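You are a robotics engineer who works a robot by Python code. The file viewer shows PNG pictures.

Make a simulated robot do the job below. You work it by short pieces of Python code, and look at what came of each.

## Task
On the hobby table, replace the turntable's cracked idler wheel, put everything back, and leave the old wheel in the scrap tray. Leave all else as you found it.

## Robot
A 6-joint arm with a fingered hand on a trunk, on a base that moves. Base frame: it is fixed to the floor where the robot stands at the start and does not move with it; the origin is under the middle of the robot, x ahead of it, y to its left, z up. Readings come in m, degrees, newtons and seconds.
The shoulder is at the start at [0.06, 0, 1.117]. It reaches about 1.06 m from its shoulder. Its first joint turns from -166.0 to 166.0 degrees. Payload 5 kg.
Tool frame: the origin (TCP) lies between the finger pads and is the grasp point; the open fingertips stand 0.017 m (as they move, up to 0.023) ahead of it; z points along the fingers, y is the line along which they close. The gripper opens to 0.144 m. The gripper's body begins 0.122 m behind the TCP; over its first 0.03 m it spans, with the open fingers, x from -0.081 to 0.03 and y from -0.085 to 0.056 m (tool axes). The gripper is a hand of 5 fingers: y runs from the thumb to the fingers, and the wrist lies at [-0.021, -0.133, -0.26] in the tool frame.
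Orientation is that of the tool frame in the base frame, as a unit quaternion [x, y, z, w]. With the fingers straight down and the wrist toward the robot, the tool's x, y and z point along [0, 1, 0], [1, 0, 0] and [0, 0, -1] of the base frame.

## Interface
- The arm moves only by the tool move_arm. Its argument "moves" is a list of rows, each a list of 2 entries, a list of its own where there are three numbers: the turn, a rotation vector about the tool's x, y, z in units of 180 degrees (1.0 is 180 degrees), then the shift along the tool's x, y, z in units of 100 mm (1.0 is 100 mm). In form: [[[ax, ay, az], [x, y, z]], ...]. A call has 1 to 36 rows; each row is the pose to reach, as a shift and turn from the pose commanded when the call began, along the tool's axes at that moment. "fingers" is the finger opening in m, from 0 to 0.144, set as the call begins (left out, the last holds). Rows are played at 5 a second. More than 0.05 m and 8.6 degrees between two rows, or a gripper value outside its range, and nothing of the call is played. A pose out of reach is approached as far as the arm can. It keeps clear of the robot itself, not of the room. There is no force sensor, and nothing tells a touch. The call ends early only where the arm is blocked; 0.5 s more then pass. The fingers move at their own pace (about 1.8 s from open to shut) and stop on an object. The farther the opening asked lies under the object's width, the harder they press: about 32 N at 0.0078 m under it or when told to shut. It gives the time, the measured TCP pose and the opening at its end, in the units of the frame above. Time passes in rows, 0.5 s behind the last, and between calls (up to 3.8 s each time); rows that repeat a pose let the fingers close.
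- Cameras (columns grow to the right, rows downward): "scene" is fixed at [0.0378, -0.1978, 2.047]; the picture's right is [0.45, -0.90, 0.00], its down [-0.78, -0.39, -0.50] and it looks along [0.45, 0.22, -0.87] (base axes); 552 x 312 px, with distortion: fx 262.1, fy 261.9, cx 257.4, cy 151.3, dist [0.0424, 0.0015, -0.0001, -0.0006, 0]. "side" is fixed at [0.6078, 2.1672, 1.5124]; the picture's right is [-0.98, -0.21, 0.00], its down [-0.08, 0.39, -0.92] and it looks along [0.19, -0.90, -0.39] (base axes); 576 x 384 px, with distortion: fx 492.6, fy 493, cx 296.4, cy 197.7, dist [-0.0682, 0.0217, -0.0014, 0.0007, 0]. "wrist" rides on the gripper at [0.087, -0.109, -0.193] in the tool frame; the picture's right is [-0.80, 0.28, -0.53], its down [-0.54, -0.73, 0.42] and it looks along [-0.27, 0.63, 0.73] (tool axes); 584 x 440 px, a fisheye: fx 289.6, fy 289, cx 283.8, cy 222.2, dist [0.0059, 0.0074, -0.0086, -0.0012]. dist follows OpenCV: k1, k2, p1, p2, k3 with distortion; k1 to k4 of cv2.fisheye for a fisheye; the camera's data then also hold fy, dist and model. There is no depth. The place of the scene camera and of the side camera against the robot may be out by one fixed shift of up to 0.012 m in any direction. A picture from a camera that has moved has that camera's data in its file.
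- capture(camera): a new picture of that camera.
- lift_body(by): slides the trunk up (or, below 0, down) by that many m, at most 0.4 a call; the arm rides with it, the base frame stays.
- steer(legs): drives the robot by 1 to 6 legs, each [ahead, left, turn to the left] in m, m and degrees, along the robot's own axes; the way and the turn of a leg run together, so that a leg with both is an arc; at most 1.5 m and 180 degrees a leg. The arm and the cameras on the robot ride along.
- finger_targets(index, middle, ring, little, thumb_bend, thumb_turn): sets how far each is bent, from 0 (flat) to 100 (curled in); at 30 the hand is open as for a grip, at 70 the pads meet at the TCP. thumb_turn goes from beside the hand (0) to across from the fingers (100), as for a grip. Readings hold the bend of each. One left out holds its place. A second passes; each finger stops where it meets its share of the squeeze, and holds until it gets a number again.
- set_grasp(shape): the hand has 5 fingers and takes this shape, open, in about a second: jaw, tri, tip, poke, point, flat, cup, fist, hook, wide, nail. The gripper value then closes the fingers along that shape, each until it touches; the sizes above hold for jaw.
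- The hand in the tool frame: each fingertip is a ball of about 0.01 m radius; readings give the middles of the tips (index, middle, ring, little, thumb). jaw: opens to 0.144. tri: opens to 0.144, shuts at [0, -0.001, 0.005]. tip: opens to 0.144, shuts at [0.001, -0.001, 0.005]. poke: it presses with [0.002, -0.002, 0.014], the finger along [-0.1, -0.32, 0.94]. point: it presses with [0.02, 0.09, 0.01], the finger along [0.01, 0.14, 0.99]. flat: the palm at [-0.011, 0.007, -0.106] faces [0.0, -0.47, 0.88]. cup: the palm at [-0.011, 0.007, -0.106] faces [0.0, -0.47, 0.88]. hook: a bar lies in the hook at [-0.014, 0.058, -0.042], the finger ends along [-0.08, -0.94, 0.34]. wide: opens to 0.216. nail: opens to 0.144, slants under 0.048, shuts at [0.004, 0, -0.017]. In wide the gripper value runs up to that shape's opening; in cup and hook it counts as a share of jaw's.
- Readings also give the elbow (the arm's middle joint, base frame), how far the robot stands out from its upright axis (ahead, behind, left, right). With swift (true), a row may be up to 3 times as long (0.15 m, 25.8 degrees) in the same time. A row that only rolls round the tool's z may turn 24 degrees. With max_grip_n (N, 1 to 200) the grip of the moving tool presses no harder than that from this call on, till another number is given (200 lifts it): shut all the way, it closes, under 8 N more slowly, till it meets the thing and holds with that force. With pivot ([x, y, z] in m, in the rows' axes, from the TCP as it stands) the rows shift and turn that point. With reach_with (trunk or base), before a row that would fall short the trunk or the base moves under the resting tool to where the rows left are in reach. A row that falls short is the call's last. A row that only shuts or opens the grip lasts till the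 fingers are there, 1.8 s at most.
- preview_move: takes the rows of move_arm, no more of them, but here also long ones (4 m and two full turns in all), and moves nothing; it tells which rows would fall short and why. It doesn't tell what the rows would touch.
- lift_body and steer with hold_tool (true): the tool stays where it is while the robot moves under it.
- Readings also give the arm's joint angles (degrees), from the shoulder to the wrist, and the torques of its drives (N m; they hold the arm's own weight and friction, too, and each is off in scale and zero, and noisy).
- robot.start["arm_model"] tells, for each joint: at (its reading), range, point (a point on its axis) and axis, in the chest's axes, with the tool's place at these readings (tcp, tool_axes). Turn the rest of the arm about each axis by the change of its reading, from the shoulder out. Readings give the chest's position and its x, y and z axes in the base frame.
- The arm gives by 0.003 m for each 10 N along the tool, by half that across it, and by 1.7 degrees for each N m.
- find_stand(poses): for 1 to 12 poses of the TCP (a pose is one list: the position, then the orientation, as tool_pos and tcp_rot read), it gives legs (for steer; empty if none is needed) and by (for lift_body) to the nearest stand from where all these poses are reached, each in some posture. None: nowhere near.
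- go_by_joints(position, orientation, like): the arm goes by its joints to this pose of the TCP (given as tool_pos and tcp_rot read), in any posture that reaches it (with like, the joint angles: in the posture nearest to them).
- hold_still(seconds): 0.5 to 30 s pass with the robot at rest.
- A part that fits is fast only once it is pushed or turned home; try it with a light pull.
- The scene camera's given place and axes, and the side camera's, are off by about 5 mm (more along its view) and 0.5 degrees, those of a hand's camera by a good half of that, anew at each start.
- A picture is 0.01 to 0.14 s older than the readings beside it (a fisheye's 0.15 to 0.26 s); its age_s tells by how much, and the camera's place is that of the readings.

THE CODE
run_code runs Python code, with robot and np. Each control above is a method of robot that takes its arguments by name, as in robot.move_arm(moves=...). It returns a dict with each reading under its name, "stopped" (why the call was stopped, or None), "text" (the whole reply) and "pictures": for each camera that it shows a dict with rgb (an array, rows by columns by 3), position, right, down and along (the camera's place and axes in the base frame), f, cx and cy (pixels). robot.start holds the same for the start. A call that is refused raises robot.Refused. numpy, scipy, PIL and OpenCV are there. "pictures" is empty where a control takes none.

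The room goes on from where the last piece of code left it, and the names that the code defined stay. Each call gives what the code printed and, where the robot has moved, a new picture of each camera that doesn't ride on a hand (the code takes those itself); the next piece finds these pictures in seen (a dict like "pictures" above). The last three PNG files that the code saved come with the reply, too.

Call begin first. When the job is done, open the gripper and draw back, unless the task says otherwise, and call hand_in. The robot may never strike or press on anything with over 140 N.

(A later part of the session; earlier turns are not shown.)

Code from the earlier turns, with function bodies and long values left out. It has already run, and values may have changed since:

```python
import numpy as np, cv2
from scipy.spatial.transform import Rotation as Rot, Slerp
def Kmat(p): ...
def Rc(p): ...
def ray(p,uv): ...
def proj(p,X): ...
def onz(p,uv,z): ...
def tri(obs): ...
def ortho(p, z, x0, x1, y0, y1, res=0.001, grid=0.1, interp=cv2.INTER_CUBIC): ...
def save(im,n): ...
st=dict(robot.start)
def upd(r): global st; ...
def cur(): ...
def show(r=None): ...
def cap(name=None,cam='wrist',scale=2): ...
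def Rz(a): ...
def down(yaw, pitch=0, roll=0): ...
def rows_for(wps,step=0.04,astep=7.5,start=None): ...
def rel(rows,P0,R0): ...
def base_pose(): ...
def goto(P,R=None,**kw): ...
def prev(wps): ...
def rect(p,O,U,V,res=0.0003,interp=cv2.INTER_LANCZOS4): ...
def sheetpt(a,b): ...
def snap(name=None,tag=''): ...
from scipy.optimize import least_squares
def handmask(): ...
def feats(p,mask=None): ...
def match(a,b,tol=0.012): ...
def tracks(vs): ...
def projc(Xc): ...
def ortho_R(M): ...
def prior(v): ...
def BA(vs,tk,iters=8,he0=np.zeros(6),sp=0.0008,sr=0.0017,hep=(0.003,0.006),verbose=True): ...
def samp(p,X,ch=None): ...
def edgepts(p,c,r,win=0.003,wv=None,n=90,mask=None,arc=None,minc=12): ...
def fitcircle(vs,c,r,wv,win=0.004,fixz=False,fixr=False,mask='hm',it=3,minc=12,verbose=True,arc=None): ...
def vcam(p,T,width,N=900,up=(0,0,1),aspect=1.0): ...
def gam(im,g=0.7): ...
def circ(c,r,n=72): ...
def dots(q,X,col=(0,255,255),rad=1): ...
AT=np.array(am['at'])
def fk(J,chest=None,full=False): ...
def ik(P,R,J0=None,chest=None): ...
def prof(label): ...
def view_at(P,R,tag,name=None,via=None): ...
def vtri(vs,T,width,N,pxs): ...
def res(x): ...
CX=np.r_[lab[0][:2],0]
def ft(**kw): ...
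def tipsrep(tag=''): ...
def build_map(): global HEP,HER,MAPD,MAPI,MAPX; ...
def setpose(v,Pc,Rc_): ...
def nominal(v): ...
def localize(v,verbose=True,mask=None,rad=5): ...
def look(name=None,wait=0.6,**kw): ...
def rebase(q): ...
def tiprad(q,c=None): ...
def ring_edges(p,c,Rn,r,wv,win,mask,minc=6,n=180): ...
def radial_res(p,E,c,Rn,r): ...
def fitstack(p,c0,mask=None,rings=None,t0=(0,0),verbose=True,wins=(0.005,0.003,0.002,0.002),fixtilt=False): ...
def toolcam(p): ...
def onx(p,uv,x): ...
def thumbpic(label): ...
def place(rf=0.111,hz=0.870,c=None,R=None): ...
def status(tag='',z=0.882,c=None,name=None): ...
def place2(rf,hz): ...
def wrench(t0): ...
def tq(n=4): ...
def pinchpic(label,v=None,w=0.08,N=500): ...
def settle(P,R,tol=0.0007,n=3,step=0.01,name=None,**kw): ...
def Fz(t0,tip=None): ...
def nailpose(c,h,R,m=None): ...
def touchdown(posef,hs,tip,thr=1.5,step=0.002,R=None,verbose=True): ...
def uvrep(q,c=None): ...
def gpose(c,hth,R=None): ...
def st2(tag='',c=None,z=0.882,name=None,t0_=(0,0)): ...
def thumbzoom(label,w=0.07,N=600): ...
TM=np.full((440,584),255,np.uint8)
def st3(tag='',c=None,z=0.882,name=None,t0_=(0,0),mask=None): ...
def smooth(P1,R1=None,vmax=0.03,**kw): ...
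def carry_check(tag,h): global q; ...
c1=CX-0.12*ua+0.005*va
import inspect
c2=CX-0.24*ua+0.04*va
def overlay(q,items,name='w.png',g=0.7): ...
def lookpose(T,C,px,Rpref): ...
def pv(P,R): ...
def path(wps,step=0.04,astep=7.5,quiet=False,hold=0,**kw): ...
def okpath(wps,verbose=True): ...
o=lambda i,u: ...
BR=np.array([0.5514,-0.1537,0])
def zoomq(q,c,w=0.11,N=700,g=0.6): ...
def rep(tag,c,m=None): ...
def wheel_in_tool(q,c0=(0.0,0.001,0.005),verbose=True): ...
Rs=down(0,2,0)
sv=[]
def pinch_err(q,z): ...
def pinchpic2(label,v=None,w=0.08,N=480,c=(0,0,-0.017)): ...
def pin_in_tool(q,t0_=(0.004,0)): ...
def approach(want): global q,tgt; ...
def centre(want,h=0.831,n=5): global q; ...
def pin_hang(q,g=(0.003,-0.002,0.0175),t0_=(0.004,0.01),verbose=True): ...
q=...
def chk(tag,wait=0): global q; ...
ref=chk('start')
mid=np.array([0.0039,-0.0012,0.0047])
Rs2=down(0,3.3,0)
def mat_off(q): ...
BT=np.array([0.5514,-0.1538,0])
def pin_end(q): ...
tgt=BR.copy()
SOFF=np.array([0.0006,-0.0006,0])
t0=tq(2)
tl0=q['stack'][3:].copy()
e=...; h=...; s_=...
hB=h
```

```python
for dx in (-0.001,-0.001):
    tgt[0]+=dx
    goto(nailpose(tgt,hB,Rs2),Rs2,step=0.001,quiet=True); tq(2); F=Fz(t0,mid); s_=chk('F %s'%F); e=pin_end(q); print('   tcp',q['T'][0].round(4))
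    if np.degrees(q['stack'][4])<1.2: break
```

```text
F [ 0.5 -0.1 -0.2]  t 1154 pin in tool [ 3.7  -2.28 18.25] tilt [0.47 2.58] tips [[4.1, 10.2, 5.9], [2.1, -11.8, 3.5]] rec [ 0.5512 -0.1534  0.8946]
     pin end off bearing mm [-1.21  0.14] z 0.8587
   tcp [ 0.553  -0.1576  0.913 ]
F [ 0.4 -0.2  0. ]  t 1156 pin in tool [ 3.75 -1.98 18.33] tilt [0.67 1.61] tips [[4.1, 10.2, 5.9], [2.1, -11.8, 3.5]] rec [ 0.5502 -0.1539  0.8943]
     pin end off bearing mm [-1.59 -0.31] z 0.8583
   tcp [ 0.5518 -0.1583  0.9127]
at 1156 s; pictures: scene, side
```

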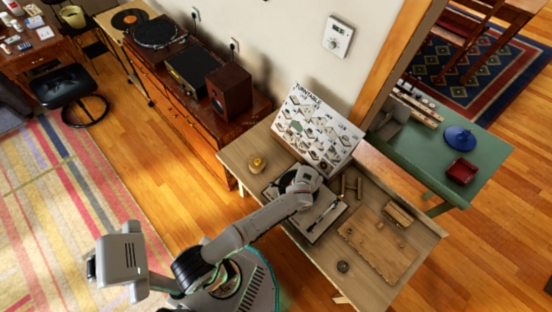

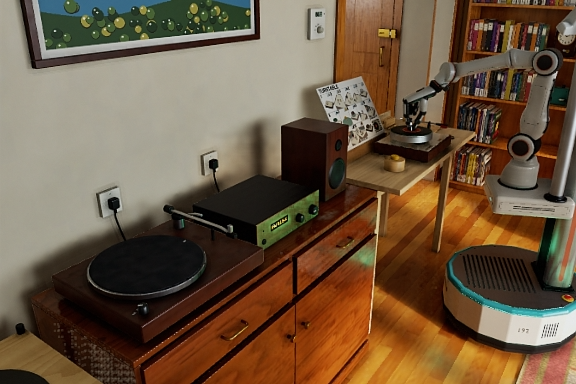

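```python
for h in (0.9065,0.905,0.9035,0.902,0.9005,0.899,0.8975,0.896):
    tl=np.degrees(q['stack'][3:]); tgt[0]-=np.clip(0.0005*(tl[1]-0.8),-0.0005,0.0005); tgt[1]+=np.clip(0.0004*(tl[0]-0.1),-0.0004,0.0004)
    goto(nailpose(tgt,h,Rs2),Rs2,step=0.001,quiet=True); tq(2); F=Fz(t0,mid); s_=chk('h%.4f F %s'%(h,F)); e=pin_end(q)
    if F[2]>2.5 or np.degrees(np.abs(q['stack'][3:]-[0,0.012]).max())>1.8 or abs(s_[0]-0.0037)>0.0015: break
hB=h
overlay(q,[(BR,0.0995,0.846,(255,0,0))])
```

```text
h0.9065 F [ 0.8 -0.4 -0.1]  t 1157 pin in tool [ 3.57 -1.77 18.38] tilt [-0.03  0.66] tips [[4.1, 10.2, 5.9], [2.1, -11.8, 3.5]] rec [ 0.5496 -0.1534  0.8936]
     pin end off bearing mm [-1.64 -0.24] z 0.8576
h0.9050 F [ 0.9 -0.  -0. ]  t 1159 pin in tool [ 3.57 -1.78 18.46] tilt [-0.05  0.72] tips [[4.1, 10.2, 5.9], [2.1, -11.8, 3.5]] rec [ 0.5497 -0.1533  0.8908]
     pin end off bearing mm [-1.57 -0.14] z 0.8548
h0.9035 F [ 1.2 -0.3 -0.3]  t 1161 pin in tool [ 4.26 -1.81 18.5 ] tilt [0.66 0.73] tips [[4.1, 10.2, 5.9], [3.3, -11.9, 4.6]] rec [ 0.5496 -0.1537  0.8894]
     pin end off bearing mm [-1.66 -0.08] z 0.8534
h0.9020 F [ 1.  -0.2 -0. ]  t 1163 pin in tool [ 3.83 -1.92 18.59] tilt [-0.12  0.61] tips [[4.1, 10.2, 5.9], [2.6, -12.1, 4.5]] rec [ 0.5494 -0.1529  0.8887]
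     pin end off bearing mm [-1.8   0.21] z 0.8527
h0.9005 F [ 1.  -0.  -0.2]  t 1164 pin in tool [ 3.8  -1.86 18.67] tilt [-0.24  0.44] tips [[4.1, 10.2, 5.9], [2.6, -12.1, 4.5]] rec [ 0.5494 -0.1527  0.8873]
     pin end off bearing mm [-1.68  0.33] z 0.8513
h0.8990 F [ 1.3 -0.1 -0.2]  t 1166 pin in tool [ 3.88 -1.85 18.82] tilt [0.16 0.6 ] tips [[4.1, 10.2, 5.9], [2.6, -12.1, 4.5]] rec [ 0.5498 -0.1535  0.8849]
     pin end off bearing mm [-1.4  -0.17] z 0.8489
h0.8975 F [ 1.3 -0.2 -0.4]  t 1168 pin in tool [ 3.83 -1.94 18.55] tilt [0.11 0.98] tips [[4.1, 10.2, 5.9], [2.6, -12.1, 4.5]] rec [ 0.5502 -0.1533  0.8837]
     pin end off bearing mm [-1.22  0.  ] z 0.8477
h0.8960 F [ 1.4 -0.  -0.1]  t 1169 pin in tool [ 3.79 -1.79 18.8 ] tilt [0.24 0.63] tips [[4.1, 10.2, 5.9], [2.7, -11.8, 3.9]] rec [ 0.5496 -0.1535  0.8825]
     pin end off bearing mm [-1.61 -0.14] z 0.8465
at 1169 s; pictures: scene, side, w.png
```

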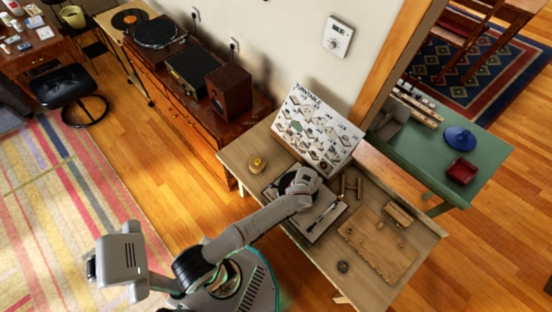

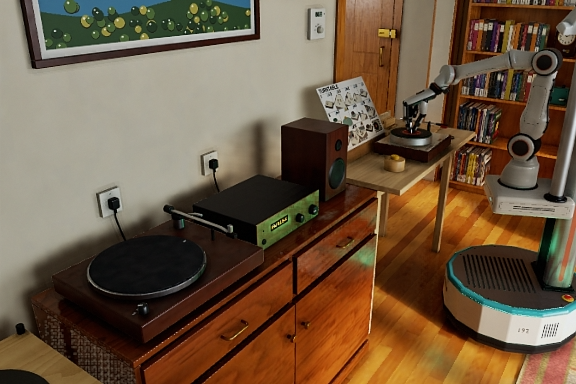

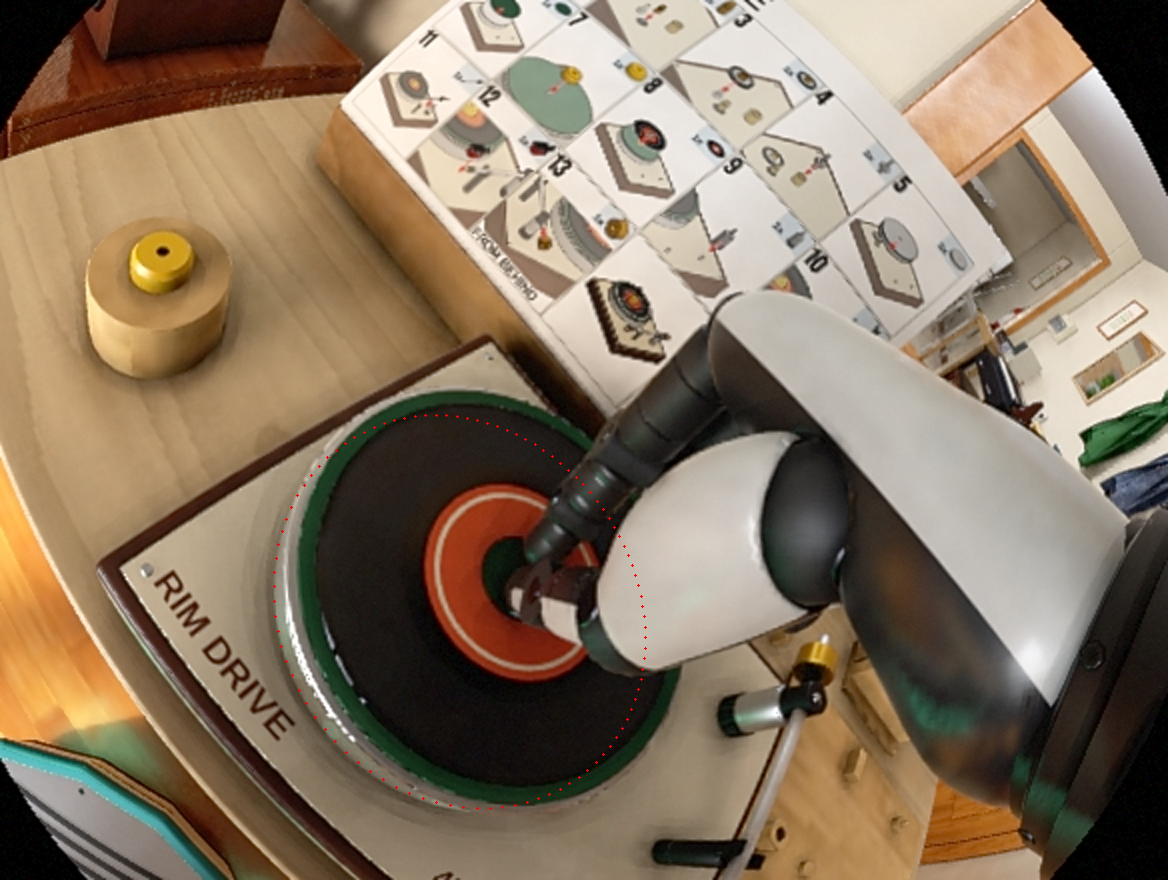

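```python
for h in (0.895,0.894,0.893,0.892):
    goto(nailpose(tgt,h,Rs2),Rs2,step=0.001,quiet=True); tq(2); F=Fz(t0,mid); s_=chk('h%.4f F %s'%(h,F))
    if F[2]>3.5: break
hB=h
if F[2]>3:
    goto(nailpose(tgt,hB,Rs2),Rs2,hold=2,quiet=True,max_grip_n=8); s_=chk('8N')
    goto(nailpose(tgt,hB,Rs2),Rs2,hold=2,quiet=True,max_grip_n=3); s_=chk('3N')
    goto(nailpose(tgt,0.8965,Rs2),Rs2,step=0.001,hold=3,quiet=True,fingers=0.012); s_=chk('open')
    goto(nailpose(tgt,0.93,Rs2),Rs2,step=0.004,quiet=True)
    rv=[]; ims=[]
    for yaw,off,z in [(-15,[-0.05,0.02,0],0.94),(40,[-0.04,0.01,0],0.94),(0,[-0.03,0.0,0],0.94)]:
        R=down(yaw,2,0); P=np.array([CX[0],CX[1],z])+R.apply(off)
        if not okpath([(P,R)]): continue
        path([(P,R)],step=0.02,astep=7,hold=1,quiet=True); v=look(verbose=False); rv.append(v); v['mask']=TM
        v['stack']=fitstack(v,np.array([0.550,-0.1535,0.8823]),mask=TM,t0=(0,0),wins=(0.003,0.002,0.002)); print(mat_off(v))
        v['vv']=zoomq(v,CX+[0,0,0.889],0.05,480,0.6); ims.append(v['vv']['rgb'])
    save(np.hstack(ims),'z.png'); overlay(rv[0],[])
```

```text
h0.8950 F [2. 0. 2.]  t 1171 pin in tool [ 3.71 -1.84 18.42] tilt [-0.03  0.42] tips [[4.1, 10.2, 5.9], [2.9, -12.2, 4.1]] rec [ 0.5497 -0.1533  0.8822]
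h0.8940 F [2.6 0.4 3.7]  t 1172 pin in tool [ 3.66 -1.82 18.27] tilt [0.05 0.19] tips [[4.1, 10.2, 5.9], [2.9, -12.2, 4.1]] rec [ 0.5498 -0.1533  0.8821]
8N  t 1173 pin in tool [ 2.86 -1.84 18.39] tilt [0.06 0.05] tips [[1.3, 9.8, 5.2], [1.5, -13.4, 3.7]] rec [ 0.5499 -0.1535  0.8823]
3N  t 1174 pin in tool [ 2.87 -2.01 18.42] tilt [0.52 0.08] tips [[1.8, 10.3, 6.1], [1.5, -13.2, 5.1]] rec [ 0.5498 -0.1536  0.8821]
open  t 1177 pin in tool [ 2.82 -5.68 18.23] tilt [0.21 0.01] tips [[0.5, 16.4, 6.2], [-0.4, -17.8, 4.1]] rec [ 0.5465 -0.1545  0.882 ]
stack c [ 0.5464 -0.1546  0.8823] off axis mm [-4.9 -0.6] tilt deg [0.36 0.12] n [180, 155] mad 0.11 in tool [ 0.0468 -0.0252  0.0591]
(array([ 0.0044, -0.0003, -0.0018]), 149)
stack c [ 0.5469 -0.1544  0.8821] off axis mm [-4.4 -0.4] tilt deg [0.04 0.19] n [180, 151] mad 0.13 in tool [ 0.042  -0.0168  0.0577]
(array([ 0.0044, -0.0005, -0.0018]), 147)
stack c [ 0.5466 -0.1545  0.8822] off axis mm [-4.7 -0.5] tilt deg [0.11 0.17] n [149, 143] mad 0.11 in tool [ 0.0284 -0.0073  0.0584]
(array([ 0.0043, -0.0003, -0.0018]), 139)
at 1186 s; pictures: scene, side, z.png, w.png
```

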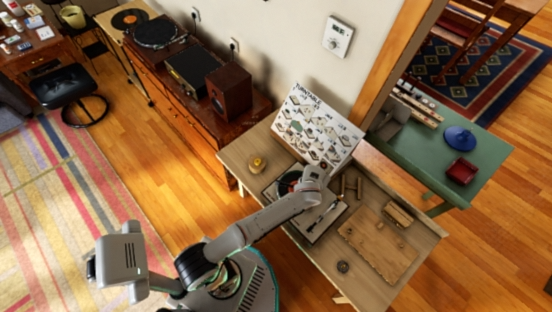

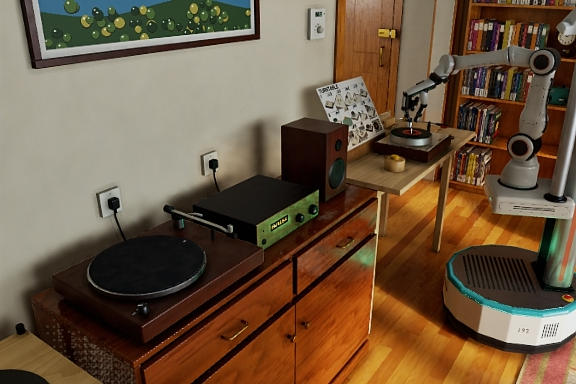

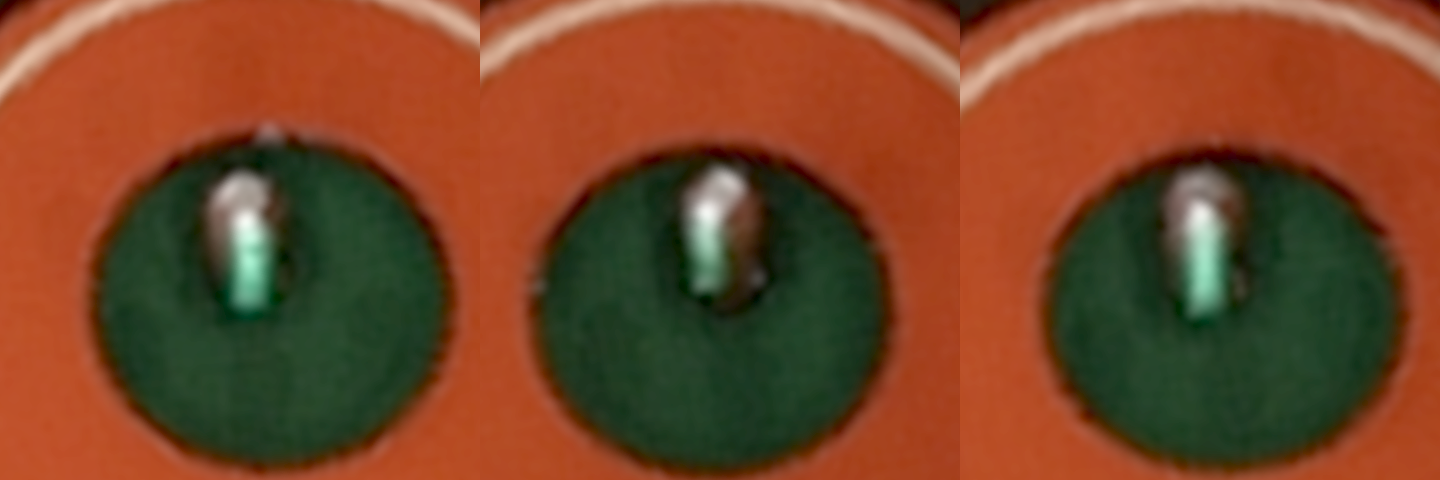

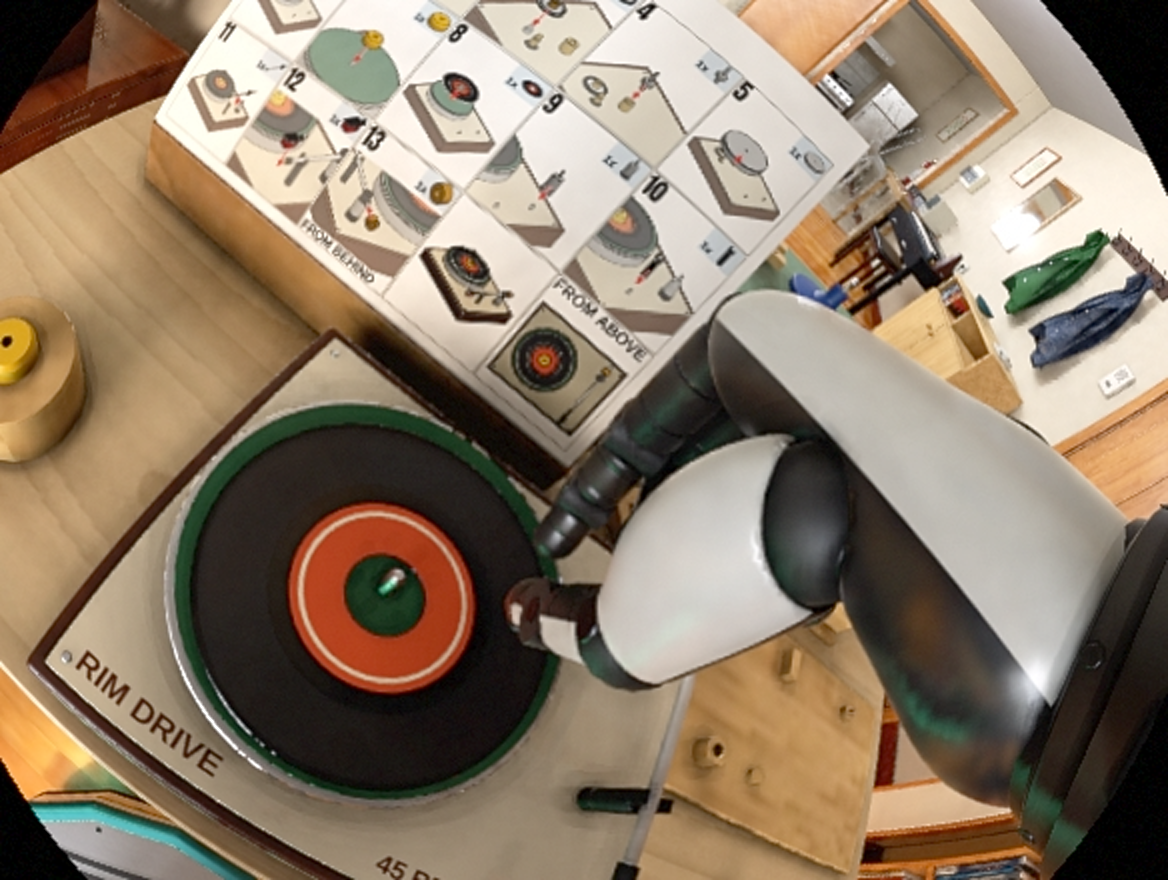

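```python
print('dome',tri([(rv[0]['vv'],(243,208)),(rv[1]['vv'],(243,205)),(rv[2]['vv'],(243,205))]))
for v,u in zip(rv,[(250,283),(246,280),(247,285)]): print(onz(v['vv'],np.array(u,float),0.8805))
ch,rh=fitcircle(rv,np.array([0.5466,-0.1545,0.8823]),0.019,(1,0,0),win=0.002,fixz=True,mask=None)
ch,rh=fitcircle(rv,np.array([0.5466,-0.1545,0.8823]),0.0441,(-1,0,0),win=0.002,fixz=True)
cm,rm=fitcircle(rv,np.array([0.551,-0.1549,0.8805]),0.0955,(1,0,1),win=0.002,fixz=True)
goto(np.array([0.55,-0.154,0.935]),down(0,-6,0),step=0.02,hold=4,quiet=True,fingers=0.03); print(st['fingertips'])
q=look(); overlay(q,[])
```

```text
dome (array([ 0.5513, -0.1543,  0.8969]), [array([-0.6,  0.5]), array([-0.5,  2.5]), array([-0.5, -2.7])])
[ 0.5495 -0.154   0.8805]
[ 0.5508 -0.1548  0.8805]
[ 0.5502 -0.1543  0.8805]
c [ 0.5465 -0.1544  0.8823] r 0.0194 n [90, 90, 90] mad mm 0.11
c [ 0.5466 -0.1544  0.8823] r 0.0440 n [90, 90, 74] mad mm 0.12
c [ 0.5508 -0.1547  0.8805] r 0.0954 n [73, 73, 67] mad mm 0.18
[[-0.0003, 0.0252, 0.0065], [-0.0117, -0.006, -0.0657], [-0.0346, -0.0093, -0.0777], [-0.0514, -0.0125, -0.0884], [-0.0001, -0.0264, 0.0045]]
loc n 682 inl 502 med 0.43 shift mm [-0.8  0.3 -0.7] tcp [ 0.5501 -0.1532  0.9348] vs cmd mm [ 0.1  0.8 -0.2] deg [-0.18  0.06 -0.17]
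at 1188 s; pictures: scene, side, w.png
```

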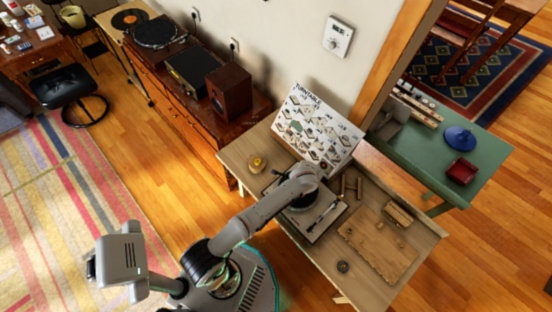

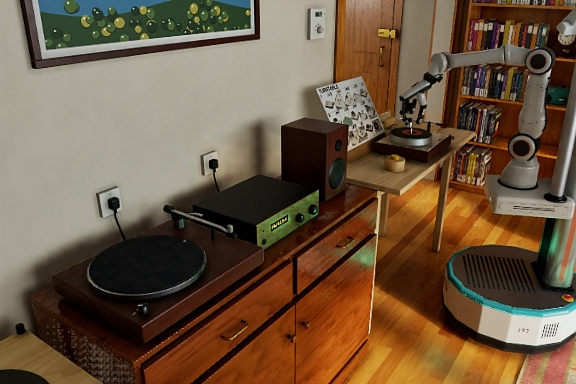

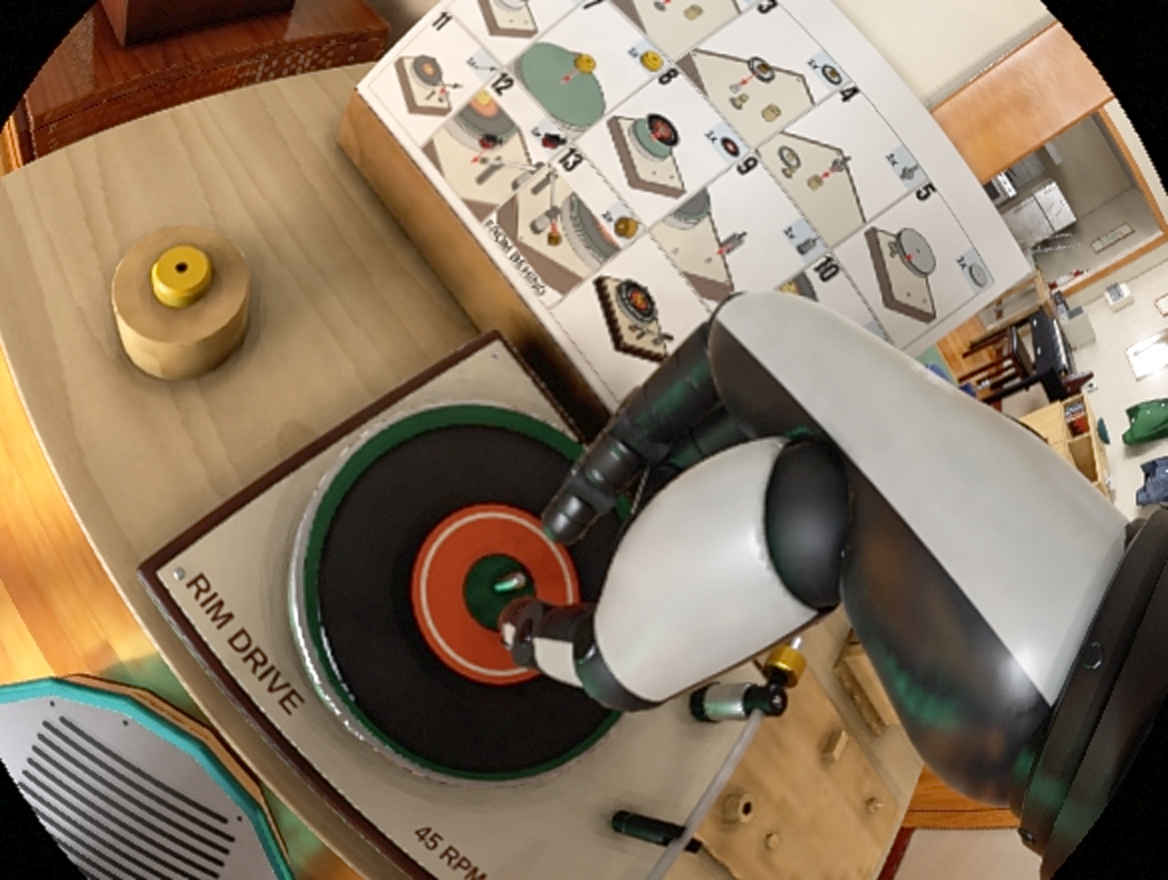

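```python
AX=np.array([0.5508,-0.1544,0]); Rp=down(0,-6,0); mI=np.array([0.0008,0.0255,0.006])
def recoff(q,c0,tag=''):
    x=fitstack(q,np.r_[c0[:2],0.8823],mask=TM,t0=(0,0),wins=(0.004,0.003,0.002),verbose=False); q['stack']=x
    d,n=mat_off2(q); tw=q['T'][0]+q['T'][1].apply(q['tips'])
    print(tag,'rec-axis',((x[:2]-AX[:2])*1000).round(2),'z %.4f'%x[2],'tilt',np.degrees(x[3:]).round(2),'rec-mat',(-d[:2]*1000).round(2),'index',((tw[0]-AX)*1000).round(1)); return x
def mat_off2(q):
    x=q['stack']; Rn=Rot.from_rotvec([x[3],x[4],0]); c=np.r_[AX[:2],x[2]-0.0018]
    for win in (0.003,0.002):
        E=ring_edges(q,c,Rn,0.0955,(1,0,1),win,TM)
        s=least_squares(lambda d: radial_res(q,E,c+Rn.apply([d[0],d[1],0]),Rn,0.0955)*1000,[0,0],loss='cauchy',f_scale=0.3,x_scale=0.001); c=c+Rn.apply([*s.x,0])
    return c-x[:3],len(E)
x=np.array([0.5466,-0.1544,0.8823])
q=settle(nailpose(AX+[0.0148,0,0],0.905,Rp,mI),Rp,tol=0.0006,step=0.006)
goto(nailpose(AX+[0.0148,0,0],0.899,Rp,mI),Rp,step=0.002,quiet=True); t0=tq(2)
for h in (0.8965,0.895,0.894,0.893,0.892):
    goto(nailpose(AX+[0.0148,0,0],h,Rp,mI),Rp,step=0.001,quiet=True); tq(2); F=Fz(t0,mI); q=look(wait=0,verbose=False); x=recoff(q,x,'h%.4f F%s'%(h,F))
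    if F[2]>0.7 or abs(x[0]-0.5466)>0.0008: break
hP=h
save(zoomq(q,AX+[0.005,0,0.886],0.08,700)['rgb'],'z.png')
```

```text
settle err mm [ 0.1  1.1 -0.2] deg [-0.17  0.08 -0.18]
  settle err mm [-0.4 -0.1 -0.2] deg [-0.16  0.04 -0.16]
Traceback (most recent call last):
  File "code154", line 16, in <module>
    goto(nailpose(AX+[0.0148,0,0],h,Rp,mI),Rp,step=0.001,quiet=True); tq(2); F=Fz(t0,mI); q=look(wait=0,verbose=False); x=recoff(q,x,'h%.4f F%s'%(h,F))
                                                                               ~~^^^^^^^
  File "code67", line 6, in Fz
    J2=J.copy();J2[i]+=0.1; a=fk(J);b=fk(J2)
                              ~~^^^
  File "code21", line 12, in fk
    Ri=Rot.from_rotvec(AX[i]/np.linalg.norm(AX[i])*np.radians(J[i]-AT[i])).as_matrix()
       ~~~~~~~~~~~~~~~^^^^^^^^^^^^^^^^^^^^^^^^^^^^^^^^^^^^^^^^^^^^^^^^^^^^
ValueError: Expected `rot_vec` to have shape (3,) or (N, 3), got ()
at 1195 s; pictures: scene, side
```

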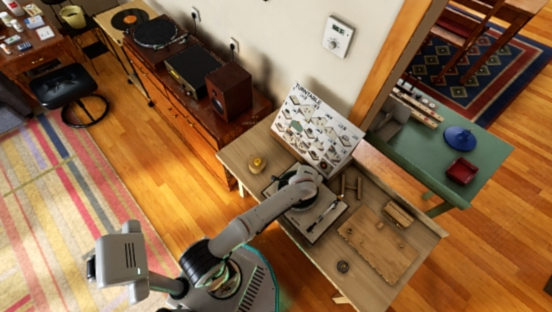

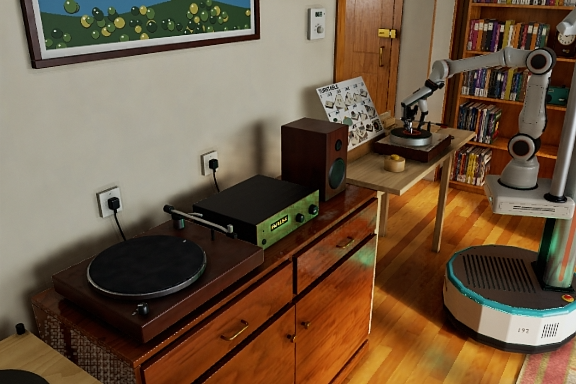

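```python
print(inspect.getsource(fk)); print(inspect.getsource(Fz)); print(np.shape(AT),AT)
SX=np.array([0.5508,-0.1544,0])
AX=np.array(robot.start['arm_model']['axis']); print(AX.shape)
import linecache
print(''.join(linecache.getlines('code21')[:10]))
```

```text
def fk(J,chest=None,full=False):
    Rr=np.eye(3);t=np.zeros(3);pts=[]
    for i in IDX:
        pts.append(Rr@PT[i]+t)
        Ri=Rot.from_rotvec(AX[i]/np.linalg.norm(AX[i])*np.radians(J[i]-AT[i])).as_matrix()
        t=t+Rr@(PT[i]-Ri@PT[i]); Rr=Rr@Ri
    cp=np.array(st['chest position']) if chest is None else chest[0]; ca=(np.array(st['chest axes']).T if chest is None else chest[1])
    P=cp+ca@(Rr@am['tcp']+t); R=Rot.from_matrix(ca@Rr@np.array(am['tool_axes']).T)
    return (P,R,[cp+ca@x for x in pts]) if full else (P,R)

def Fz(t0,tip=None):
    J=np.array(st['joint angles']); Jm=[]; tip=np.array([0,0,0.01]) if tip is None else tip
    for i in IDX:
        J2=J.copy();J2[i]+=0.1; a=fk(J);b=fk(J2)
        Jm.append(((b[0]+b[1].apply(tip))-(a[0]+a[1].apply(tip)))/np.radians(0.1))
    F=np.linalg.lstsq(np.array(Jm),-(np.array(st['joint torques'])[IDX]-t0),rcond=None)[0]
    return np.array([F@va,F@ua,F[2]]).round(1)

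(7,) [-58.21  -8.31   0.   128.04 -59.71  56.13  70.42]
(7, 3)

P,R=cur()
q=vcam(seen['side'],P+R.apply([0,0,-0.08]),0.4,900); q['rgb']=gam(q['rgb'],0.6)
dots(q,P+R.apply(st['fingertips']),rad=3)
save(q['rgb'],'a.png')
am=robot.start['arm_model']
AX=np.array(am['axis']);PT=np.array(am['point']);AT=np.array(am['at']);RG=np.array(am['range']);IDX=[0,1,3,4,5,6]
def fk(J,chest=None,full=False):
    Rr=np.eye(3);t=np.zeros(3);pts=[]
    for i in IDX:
at 1195 s; pictures: none, as the robot has not moved
```

```python
def mat_off2(q):
    x=q['stack']; Rn=Rot.from_rotvec([x[3],x[4],0]); c=np.r_[SX[:2],x[2]-0.0018]
    for win in (0.003,0.002):
        E=ring_edges(q,c,Rn,0.0955,(1,0,1),win,TM)
        s=least_squares(lambda d: radial_res(q,E,c+Rn.apply([d[0],d[1],0]),Rn,0.0955)*1000,[0,0],loss='cauchy',f_scale=0.3,x_scale=0.001); c=c+Rn.apply([*s.x,0])
    return c-x[:3],len(E)
def recoff(q,c0,tag=''):
    x=fitstack(q,np.r_[c0[:2],0.8823],mask=TM,t0=(0,0),wins=(0.004,0.003,0.002),verbose=False); q['stack']=x
    d,n=mat_off2(q); tw=q['T'][0]+q['T'][1].apply(q['tips']); q['off']=-d[:2]
    print(tag,'rec-axis',((x[:2]-SX[:2])*1000).round(2),'z %.4f'%x[2],'tilt',np.degrees(x[3:]).round(2),'rec-mat',(-d[:2]*1000).round(2),'index',((tw[0]-SX)*1000).round(1)); return x
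x=np.array([0.5466,-0.1544,0.8823])
for h in (0.8965,0.895,0.894,0.893,0.892):
    goto(nailpose(SX+[0.0148,0,0],h,Rp,mI),Rp,step=0.001,quiet=True); tq(2); F=Fz(t0,mI); q=look(wait=0,verbose=False); x=recoff(q,x,'h%.4f F%s'%(h,F))
    if F[2]>0.7 or abs(x[0]-0.5466)>0.0008: break
hP=h
save(zoomq(q,SX+[0.005,0,0.886],0.08,700)['rgb'],'z.png')
```

```text
h0.8965 F[ 0.4 -0.1 -0.1] rec-axis [-4.2  -0.16] z 0.8821 tilt [0.38 0.21] rec-mat [-4.33  0.1 ] index [ 14.6  -1.6 895.4]
h0.8950 F[0.1 0.2 0.1] rec-axis [-4.25 -0.15] z 0.8824 tilt [0.47 0.3 ] rec-mat [-4.41  0.16] index [ 14.3  -1.5 894.8]
h0.8940 F[0.4 0.2 0.2] rec-axis [-4.16 -0.13] z 0.8821 tilt [0.32 0.21] rec-mat [-4.36  0.13] index [ 13.4  -0.7 893.7]
h0.8930 F[0.3 0.3 0.7] rec-axis [-4.3  -0.14] z 0.8822 tilt [0.48 0.19] rec-mat [-4.42  0.14] index [ 13.8  -0.9 894.2]
h0.8920 F[0.2 0.2 2.1] rec-axis [-4.02 -0.09] z 0.8822 tilt [0.47 0.29] rec-mat [-4.09  0.24] index [ 13.1  -1.3 892.5]
at 1203 s; pictures: scene, side, z.png
```

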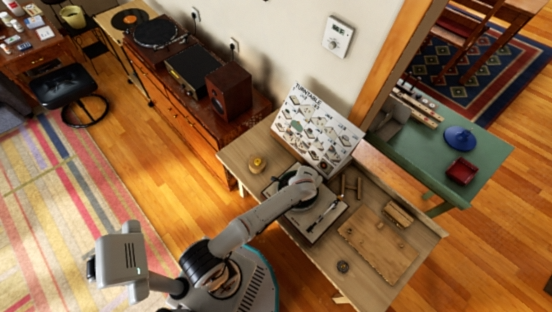

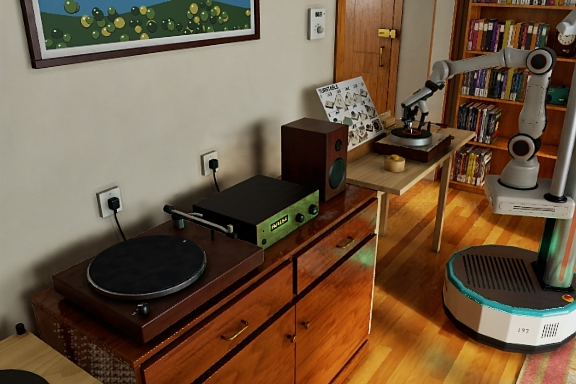

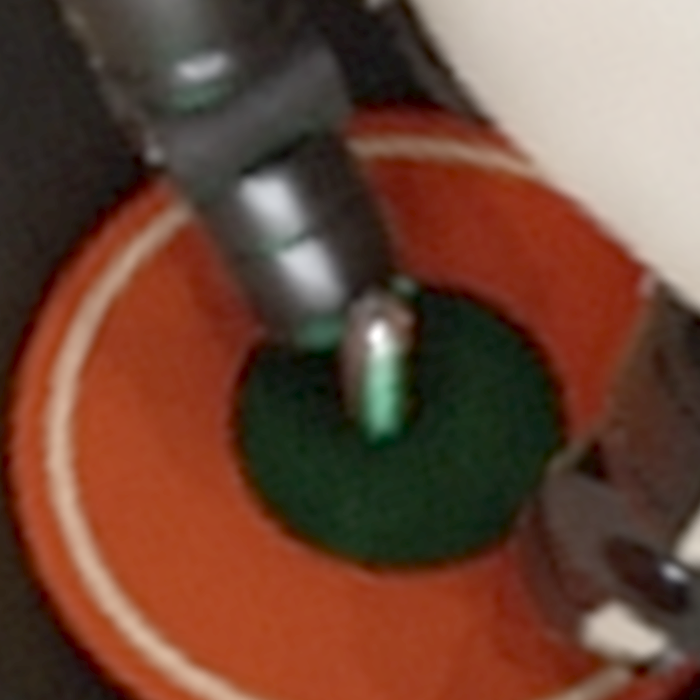

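```python
pp=SX+[0.0148,0.0003,0]
for k in range(6):
    need=-q['off'][0]
    if need<0.0004: break
    pp=pp+[min(0.0012,need*0.8),0,0]
    goto(nailpose(pp,0.8925,Rp,mI),Rp,step=0.0006,quiet=True); tq(2); F=Fz(t0,mI); q=look(wait=0,verbose=False); x=recoff(q,x,'k%d F%s'%(k,F))
save(zoomq(q,SX+[0.005,0,0.886],0.08,700)['rgb'],'z.png')
```

```text
k0 F[0.1 0.4 0.7] rec-axis [-1.29  0.51] z 0.8823 tilt [0.38 0.34] rec-mat [-1.7   0.55] index [ 15.8  -1.5 891.8]
k1 F[ 0.3 -0.1  0.3] rec-axis [-0.71  0.72] z 0.8823 tilt [0.49 0.38] rec-mat [-1.09  0.73] index [ 15.8  -1.1 892. ]
k2 F[ 0.7 -0.3  0.3] rec-axis [0.84 0.83] z 0.8823 tilt [0.43 0.25] rec-mat [0.56 0.88] index [ 17.1  -0.9 893.4]
at 1209 s; pictures: scene, side, z.png
```

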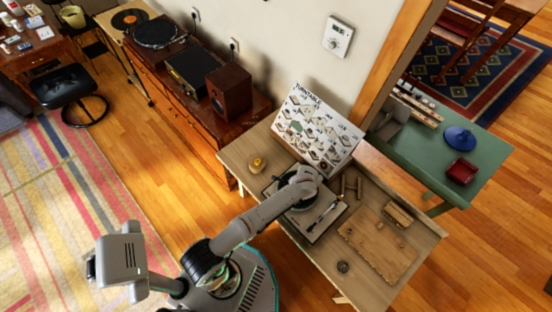

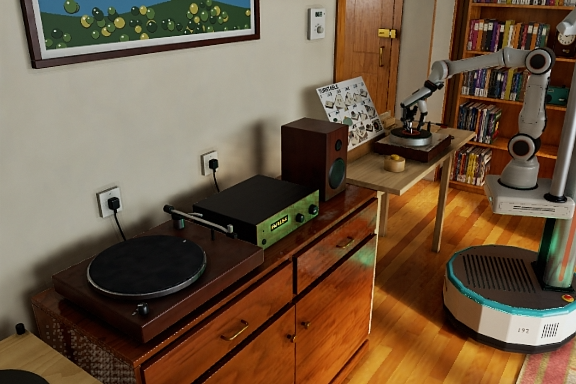

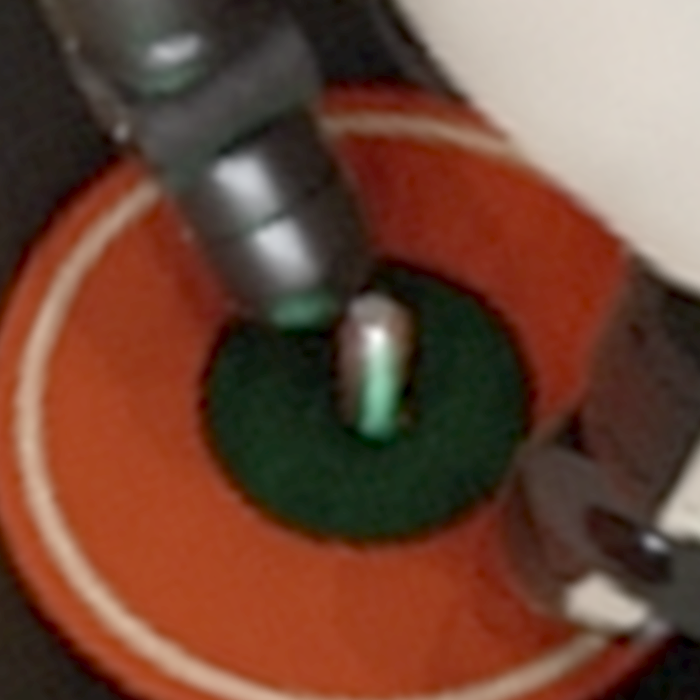

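```python
goto(nailpose(pp-[0.001,0,0],0.896,Rp,mI),Rp,step=0.002,quiet=True); goto(nailpose(pp,0.925,Rp,mI),Rp,step=0.006,quiet=True)
def recviews(name='z.png',ad=False):
    global rv
    rv=[]; ims=[]
    for yaw,off,z in [(-15,[-0.05,0.02,0],0.935),(25,[-0.04,0.01,0],0.935),(65,[-0.04,0.01,0],0.935)]:
        R=down(yaw,2,0); P=np.array([CX[0],CX[1],z])+R.apply(off)
        path([(P,R)],step=0.02,astep=7,hold=1,quiet=True); v=look(verbose=False); rv.append(v); v['mask']=TM
        recoff(v,SX,'yaw%d'%yaw)
        v['vv']=zoomq(v,np.r_[v['stack'][:2],0.887],0.05,480,0.55); vv=dict(v['vv']); vv['rgb']=vv['rgb'].copy()
        if not ad: dots(vv,circ(np.r_[v['stack'][:2],0.8805],0.0038,12),(255,0,0)); dots(vv,circ(np.r_[v['stack'][:2],0.8965],0.0038,12),(0,255,255))
        ims.append(vv['rgb'])
    save(np.hstack(ims),name)
recviews()
```

```text
yaw-15 rec-axis [0.69 0.76] z 0.8824 tilt [0.26 0.19] rec-mat [0.65 0.99] index [ 30.3 -60.1 930.2]
yaw25 rec-axis [1.09 0.86] z 0.8819 tilt [0.23 0.05] rec-mat [0.74 1.19] index [ 48.6 -21.6 930.2]
yaw65 rec-axis [1.16 0.95] z 0.8820 tilt [-0.09  0.17] rec-mat [0.57 1.36] index [ 51.7  14.7 930.6]
at 1218 s; pictures: scene, side, z.png
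```

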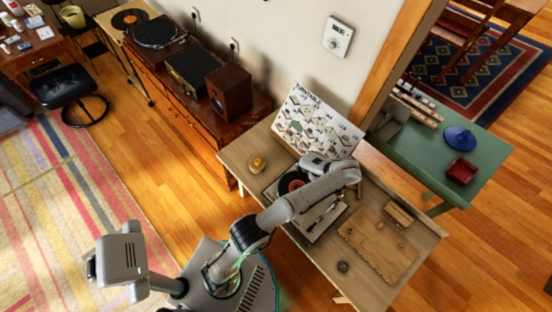

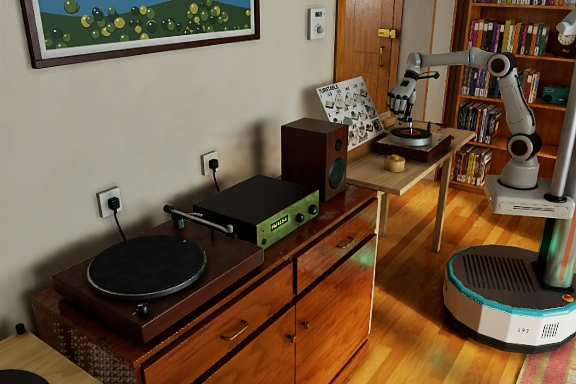

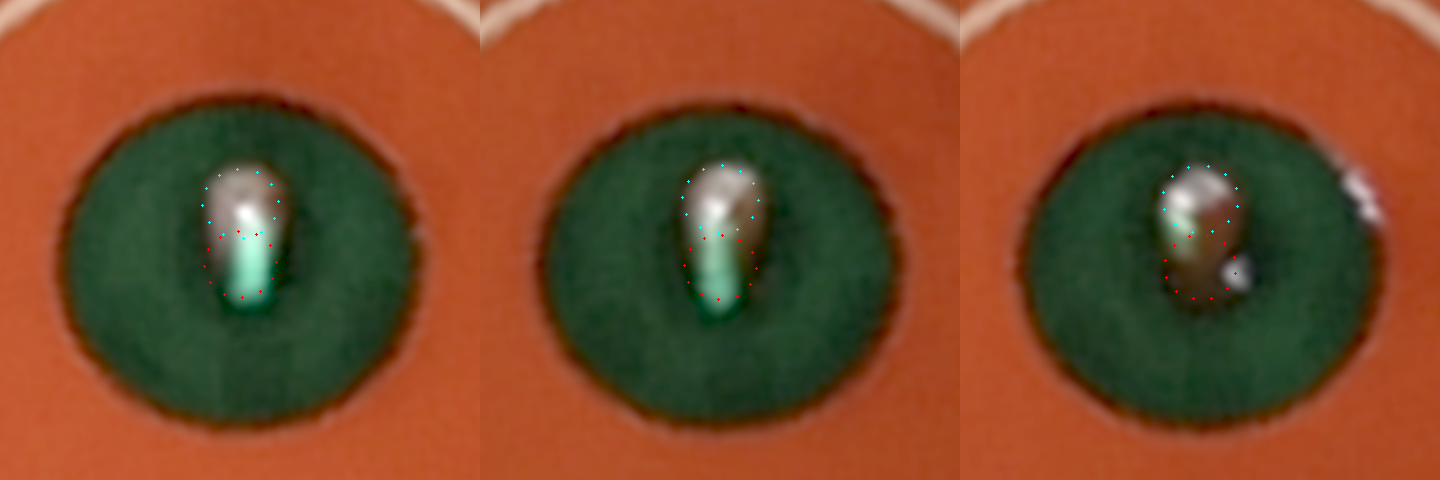

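```python
A=np.array([v['vv']['right'][:2] for v in rv]); b=np.array([7,3.5,3])*0.05/480
so=np.linalg.lstsq(A,b,rcond=None)[0]; print(A.round(2),'spindle-record mm',so*1000)
Rt_=down(65,6,0); mTh=np.array([-0.0001,-0.0264,0.0045]); dT=-np.array([np.cos(np.radians(65)),np.sin(np.radians(65)),0])
print(okpath([(nailpose(SX+dT*0.015,0.893,Rt_,mTh),Rt_)]))
pp=SX+dT*0.0148
goto(nailpose(pp,0.925,Rt_,mTh),Rt_,step=0.015,quiet=True)
q=settle(nailpose(pp,0.905,Rt_,mTh),Rt_,tol=0.0006,step=0.006)
goto(nailpose(pp,0.899,Rt_,mTh),Rt_,step=0.002,quiet=True); t0=tq(2); q=look(wait=0,verbose=False); x=recoff(q,SX,'start'); off0=q['off'].copy()
for h in (0.8965,0.895,0.894,0.893,0.892):
    goto(nailpose(pp,h,Rt_,mTh),Rt_,step=0.001,quiet=True); tq(2); F=Fz(t0,mTh); q=look(wait=0,verbose=False); x=recoff(q,x,'h%.4f F%s'%(h,F))
    if F[2]>0.6 or np.linalg.norm(q['off']-off0)>0.0004: break
hP=h
save(zoomq(q,SX+[0.0,0,0.886],0.08,700)['rgb'],'z.png')
```

```text
[[-0.56 -0.83]
 [ 0.05 -1.  ]
 [ 0.67 -0.74]] spindle-record mm [-0.2949 -0.5472]
True
  settle err mm [-0.4 -0.5 -0.1] deg [ 0.34 -0.04 -0.07]
start rec-axis [1.12 0.8 ] z 0.8824 tilt [-0.08  0.04] rec-mat [1.02 1.39] index [ 15.2  32.6 903.2]
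h0.8965 F[-0.5  0.2  0.5] rec-axis [1.18 0.75] z 0.8824 tilt [-0.16  0.07] rec-mat [1.06 1.28] index [ 14.5  32.6 901.9]
h0.8950 F[ 0.2 -0.2  1.4] rec-axis [1.04 0.78] z 0.8825 tilt [-0.06 -0.04] rec-mat [0.95 1.4 ] index [ 14.2  32.8 900.1]
at 1226 s; pictures: scene, side, z.png
```

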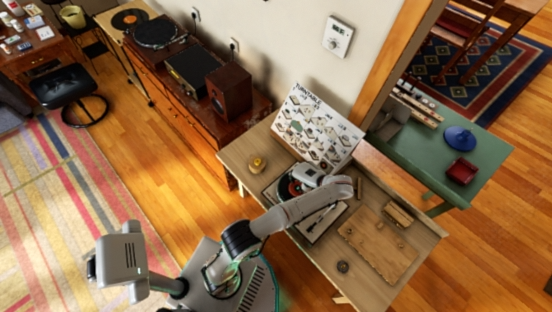

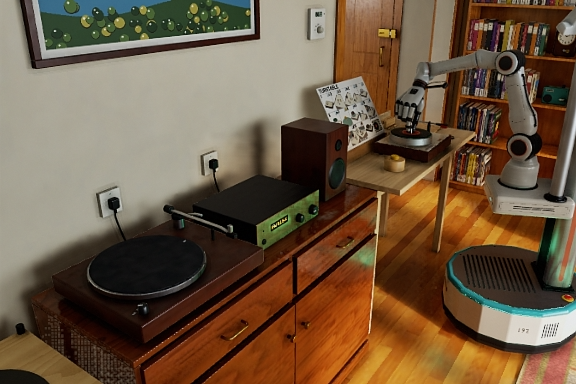

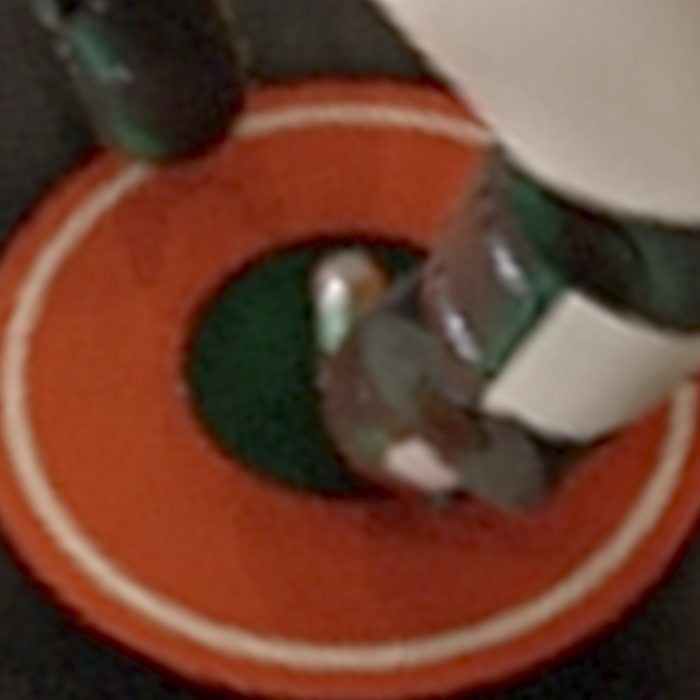

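```python
off0=q['off'].copy()
for k in range(7):
    pp=pp+dT*0.0004
    goto(nailpose(pp,0.8952,Rt_,mTh),Rt_,step=0.0005,quiet=True); tq(2); F=Fz(t0,mTh); q=look(wait=0,verbose=False); x=recoff(q,x,'k%d F%s'%(k,F))
    mv=(q['off']-off0)@dT[:2]
    if mv>0.00045: break
goto(nailpose(pp-dT*0.0003,0.899,Rt_,mTh),Rt_,step=0.002,quiet=True); goto(nailpose(pp,0.925,Rt_,mTh),Rt_,step=0.006,quiet=True)
recviews()
```

```text
k0 F[-0.5 -0.   1.8] rec-axis [1.06 0.7 ] z 0.8825 tilt [-0.06 -0.01] rec-mat [0.9  1.37] index [ 14.2  32.8 900.1]
k1 F[ 0.4 -0.8  1.5] rec-axis [1.09 0.69] z 0.8824 tilt [0.   0.06] rec-mat [1.   1.35] index [ 14.2  31.8 900. ]
k2 F[ 0.2 -0.7  1.9] rec-axis [1.08 0.65] z 0.8823 tilt [0.17 0.17] rec-mat [0.94 1.42] index [ 14.2  31.9 900.4]
k3 F[ 0. -1.  2.] rec-axis [1.06 0.69] z 0.8823 tilt [0.03 0.12] rec-mat [0.98 1.34] index [ 14.2  31.8 899.9]
k4 F[ 0.3 -0.4  2.7] rec-axis [1.18 0.69] z 0.8822 tilt [ 0.08 -0.12] rec-mat [1.03 1.36] index [ 14.2  30.8 900.2]
k5 F[ 0.6 -0.7  2. ] rec-axis [1.1  0.64] z 0.8824 tilt [-0.03 -0.27] rec-mat [0.93 1.34] index [ 13.7  31.  899.9]
k6 F[ 0.8 -0.7  2.4] rec-axis [1.   0.62] z 0.8824 tilt [-0.02 -0.17] rec-mat [0.89 1.33] index [ 13.7  30.  899.7]
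yaw-15 rec-axis [0.53 0.58] z 0.8823 tilt [0.23 0.2 ] rec-mat [0.52 0.93] index [ 30.5 -60.2 930.6]
yaw25 rec-axis [1.02 0.82] z 0.8820 tilt [0.11 0.15] rec-mat [0.64 1.11] index [ 48.2 -21.4 930.7]
yaw65 rec-axis [1.11 0.69] z 0.8822 tilt [-0.02  0.25] rec-mat [0.52 1.28] index [ 51.4  14.2 929.6]
at 1246 s; pictures: scene, side, z.png
```

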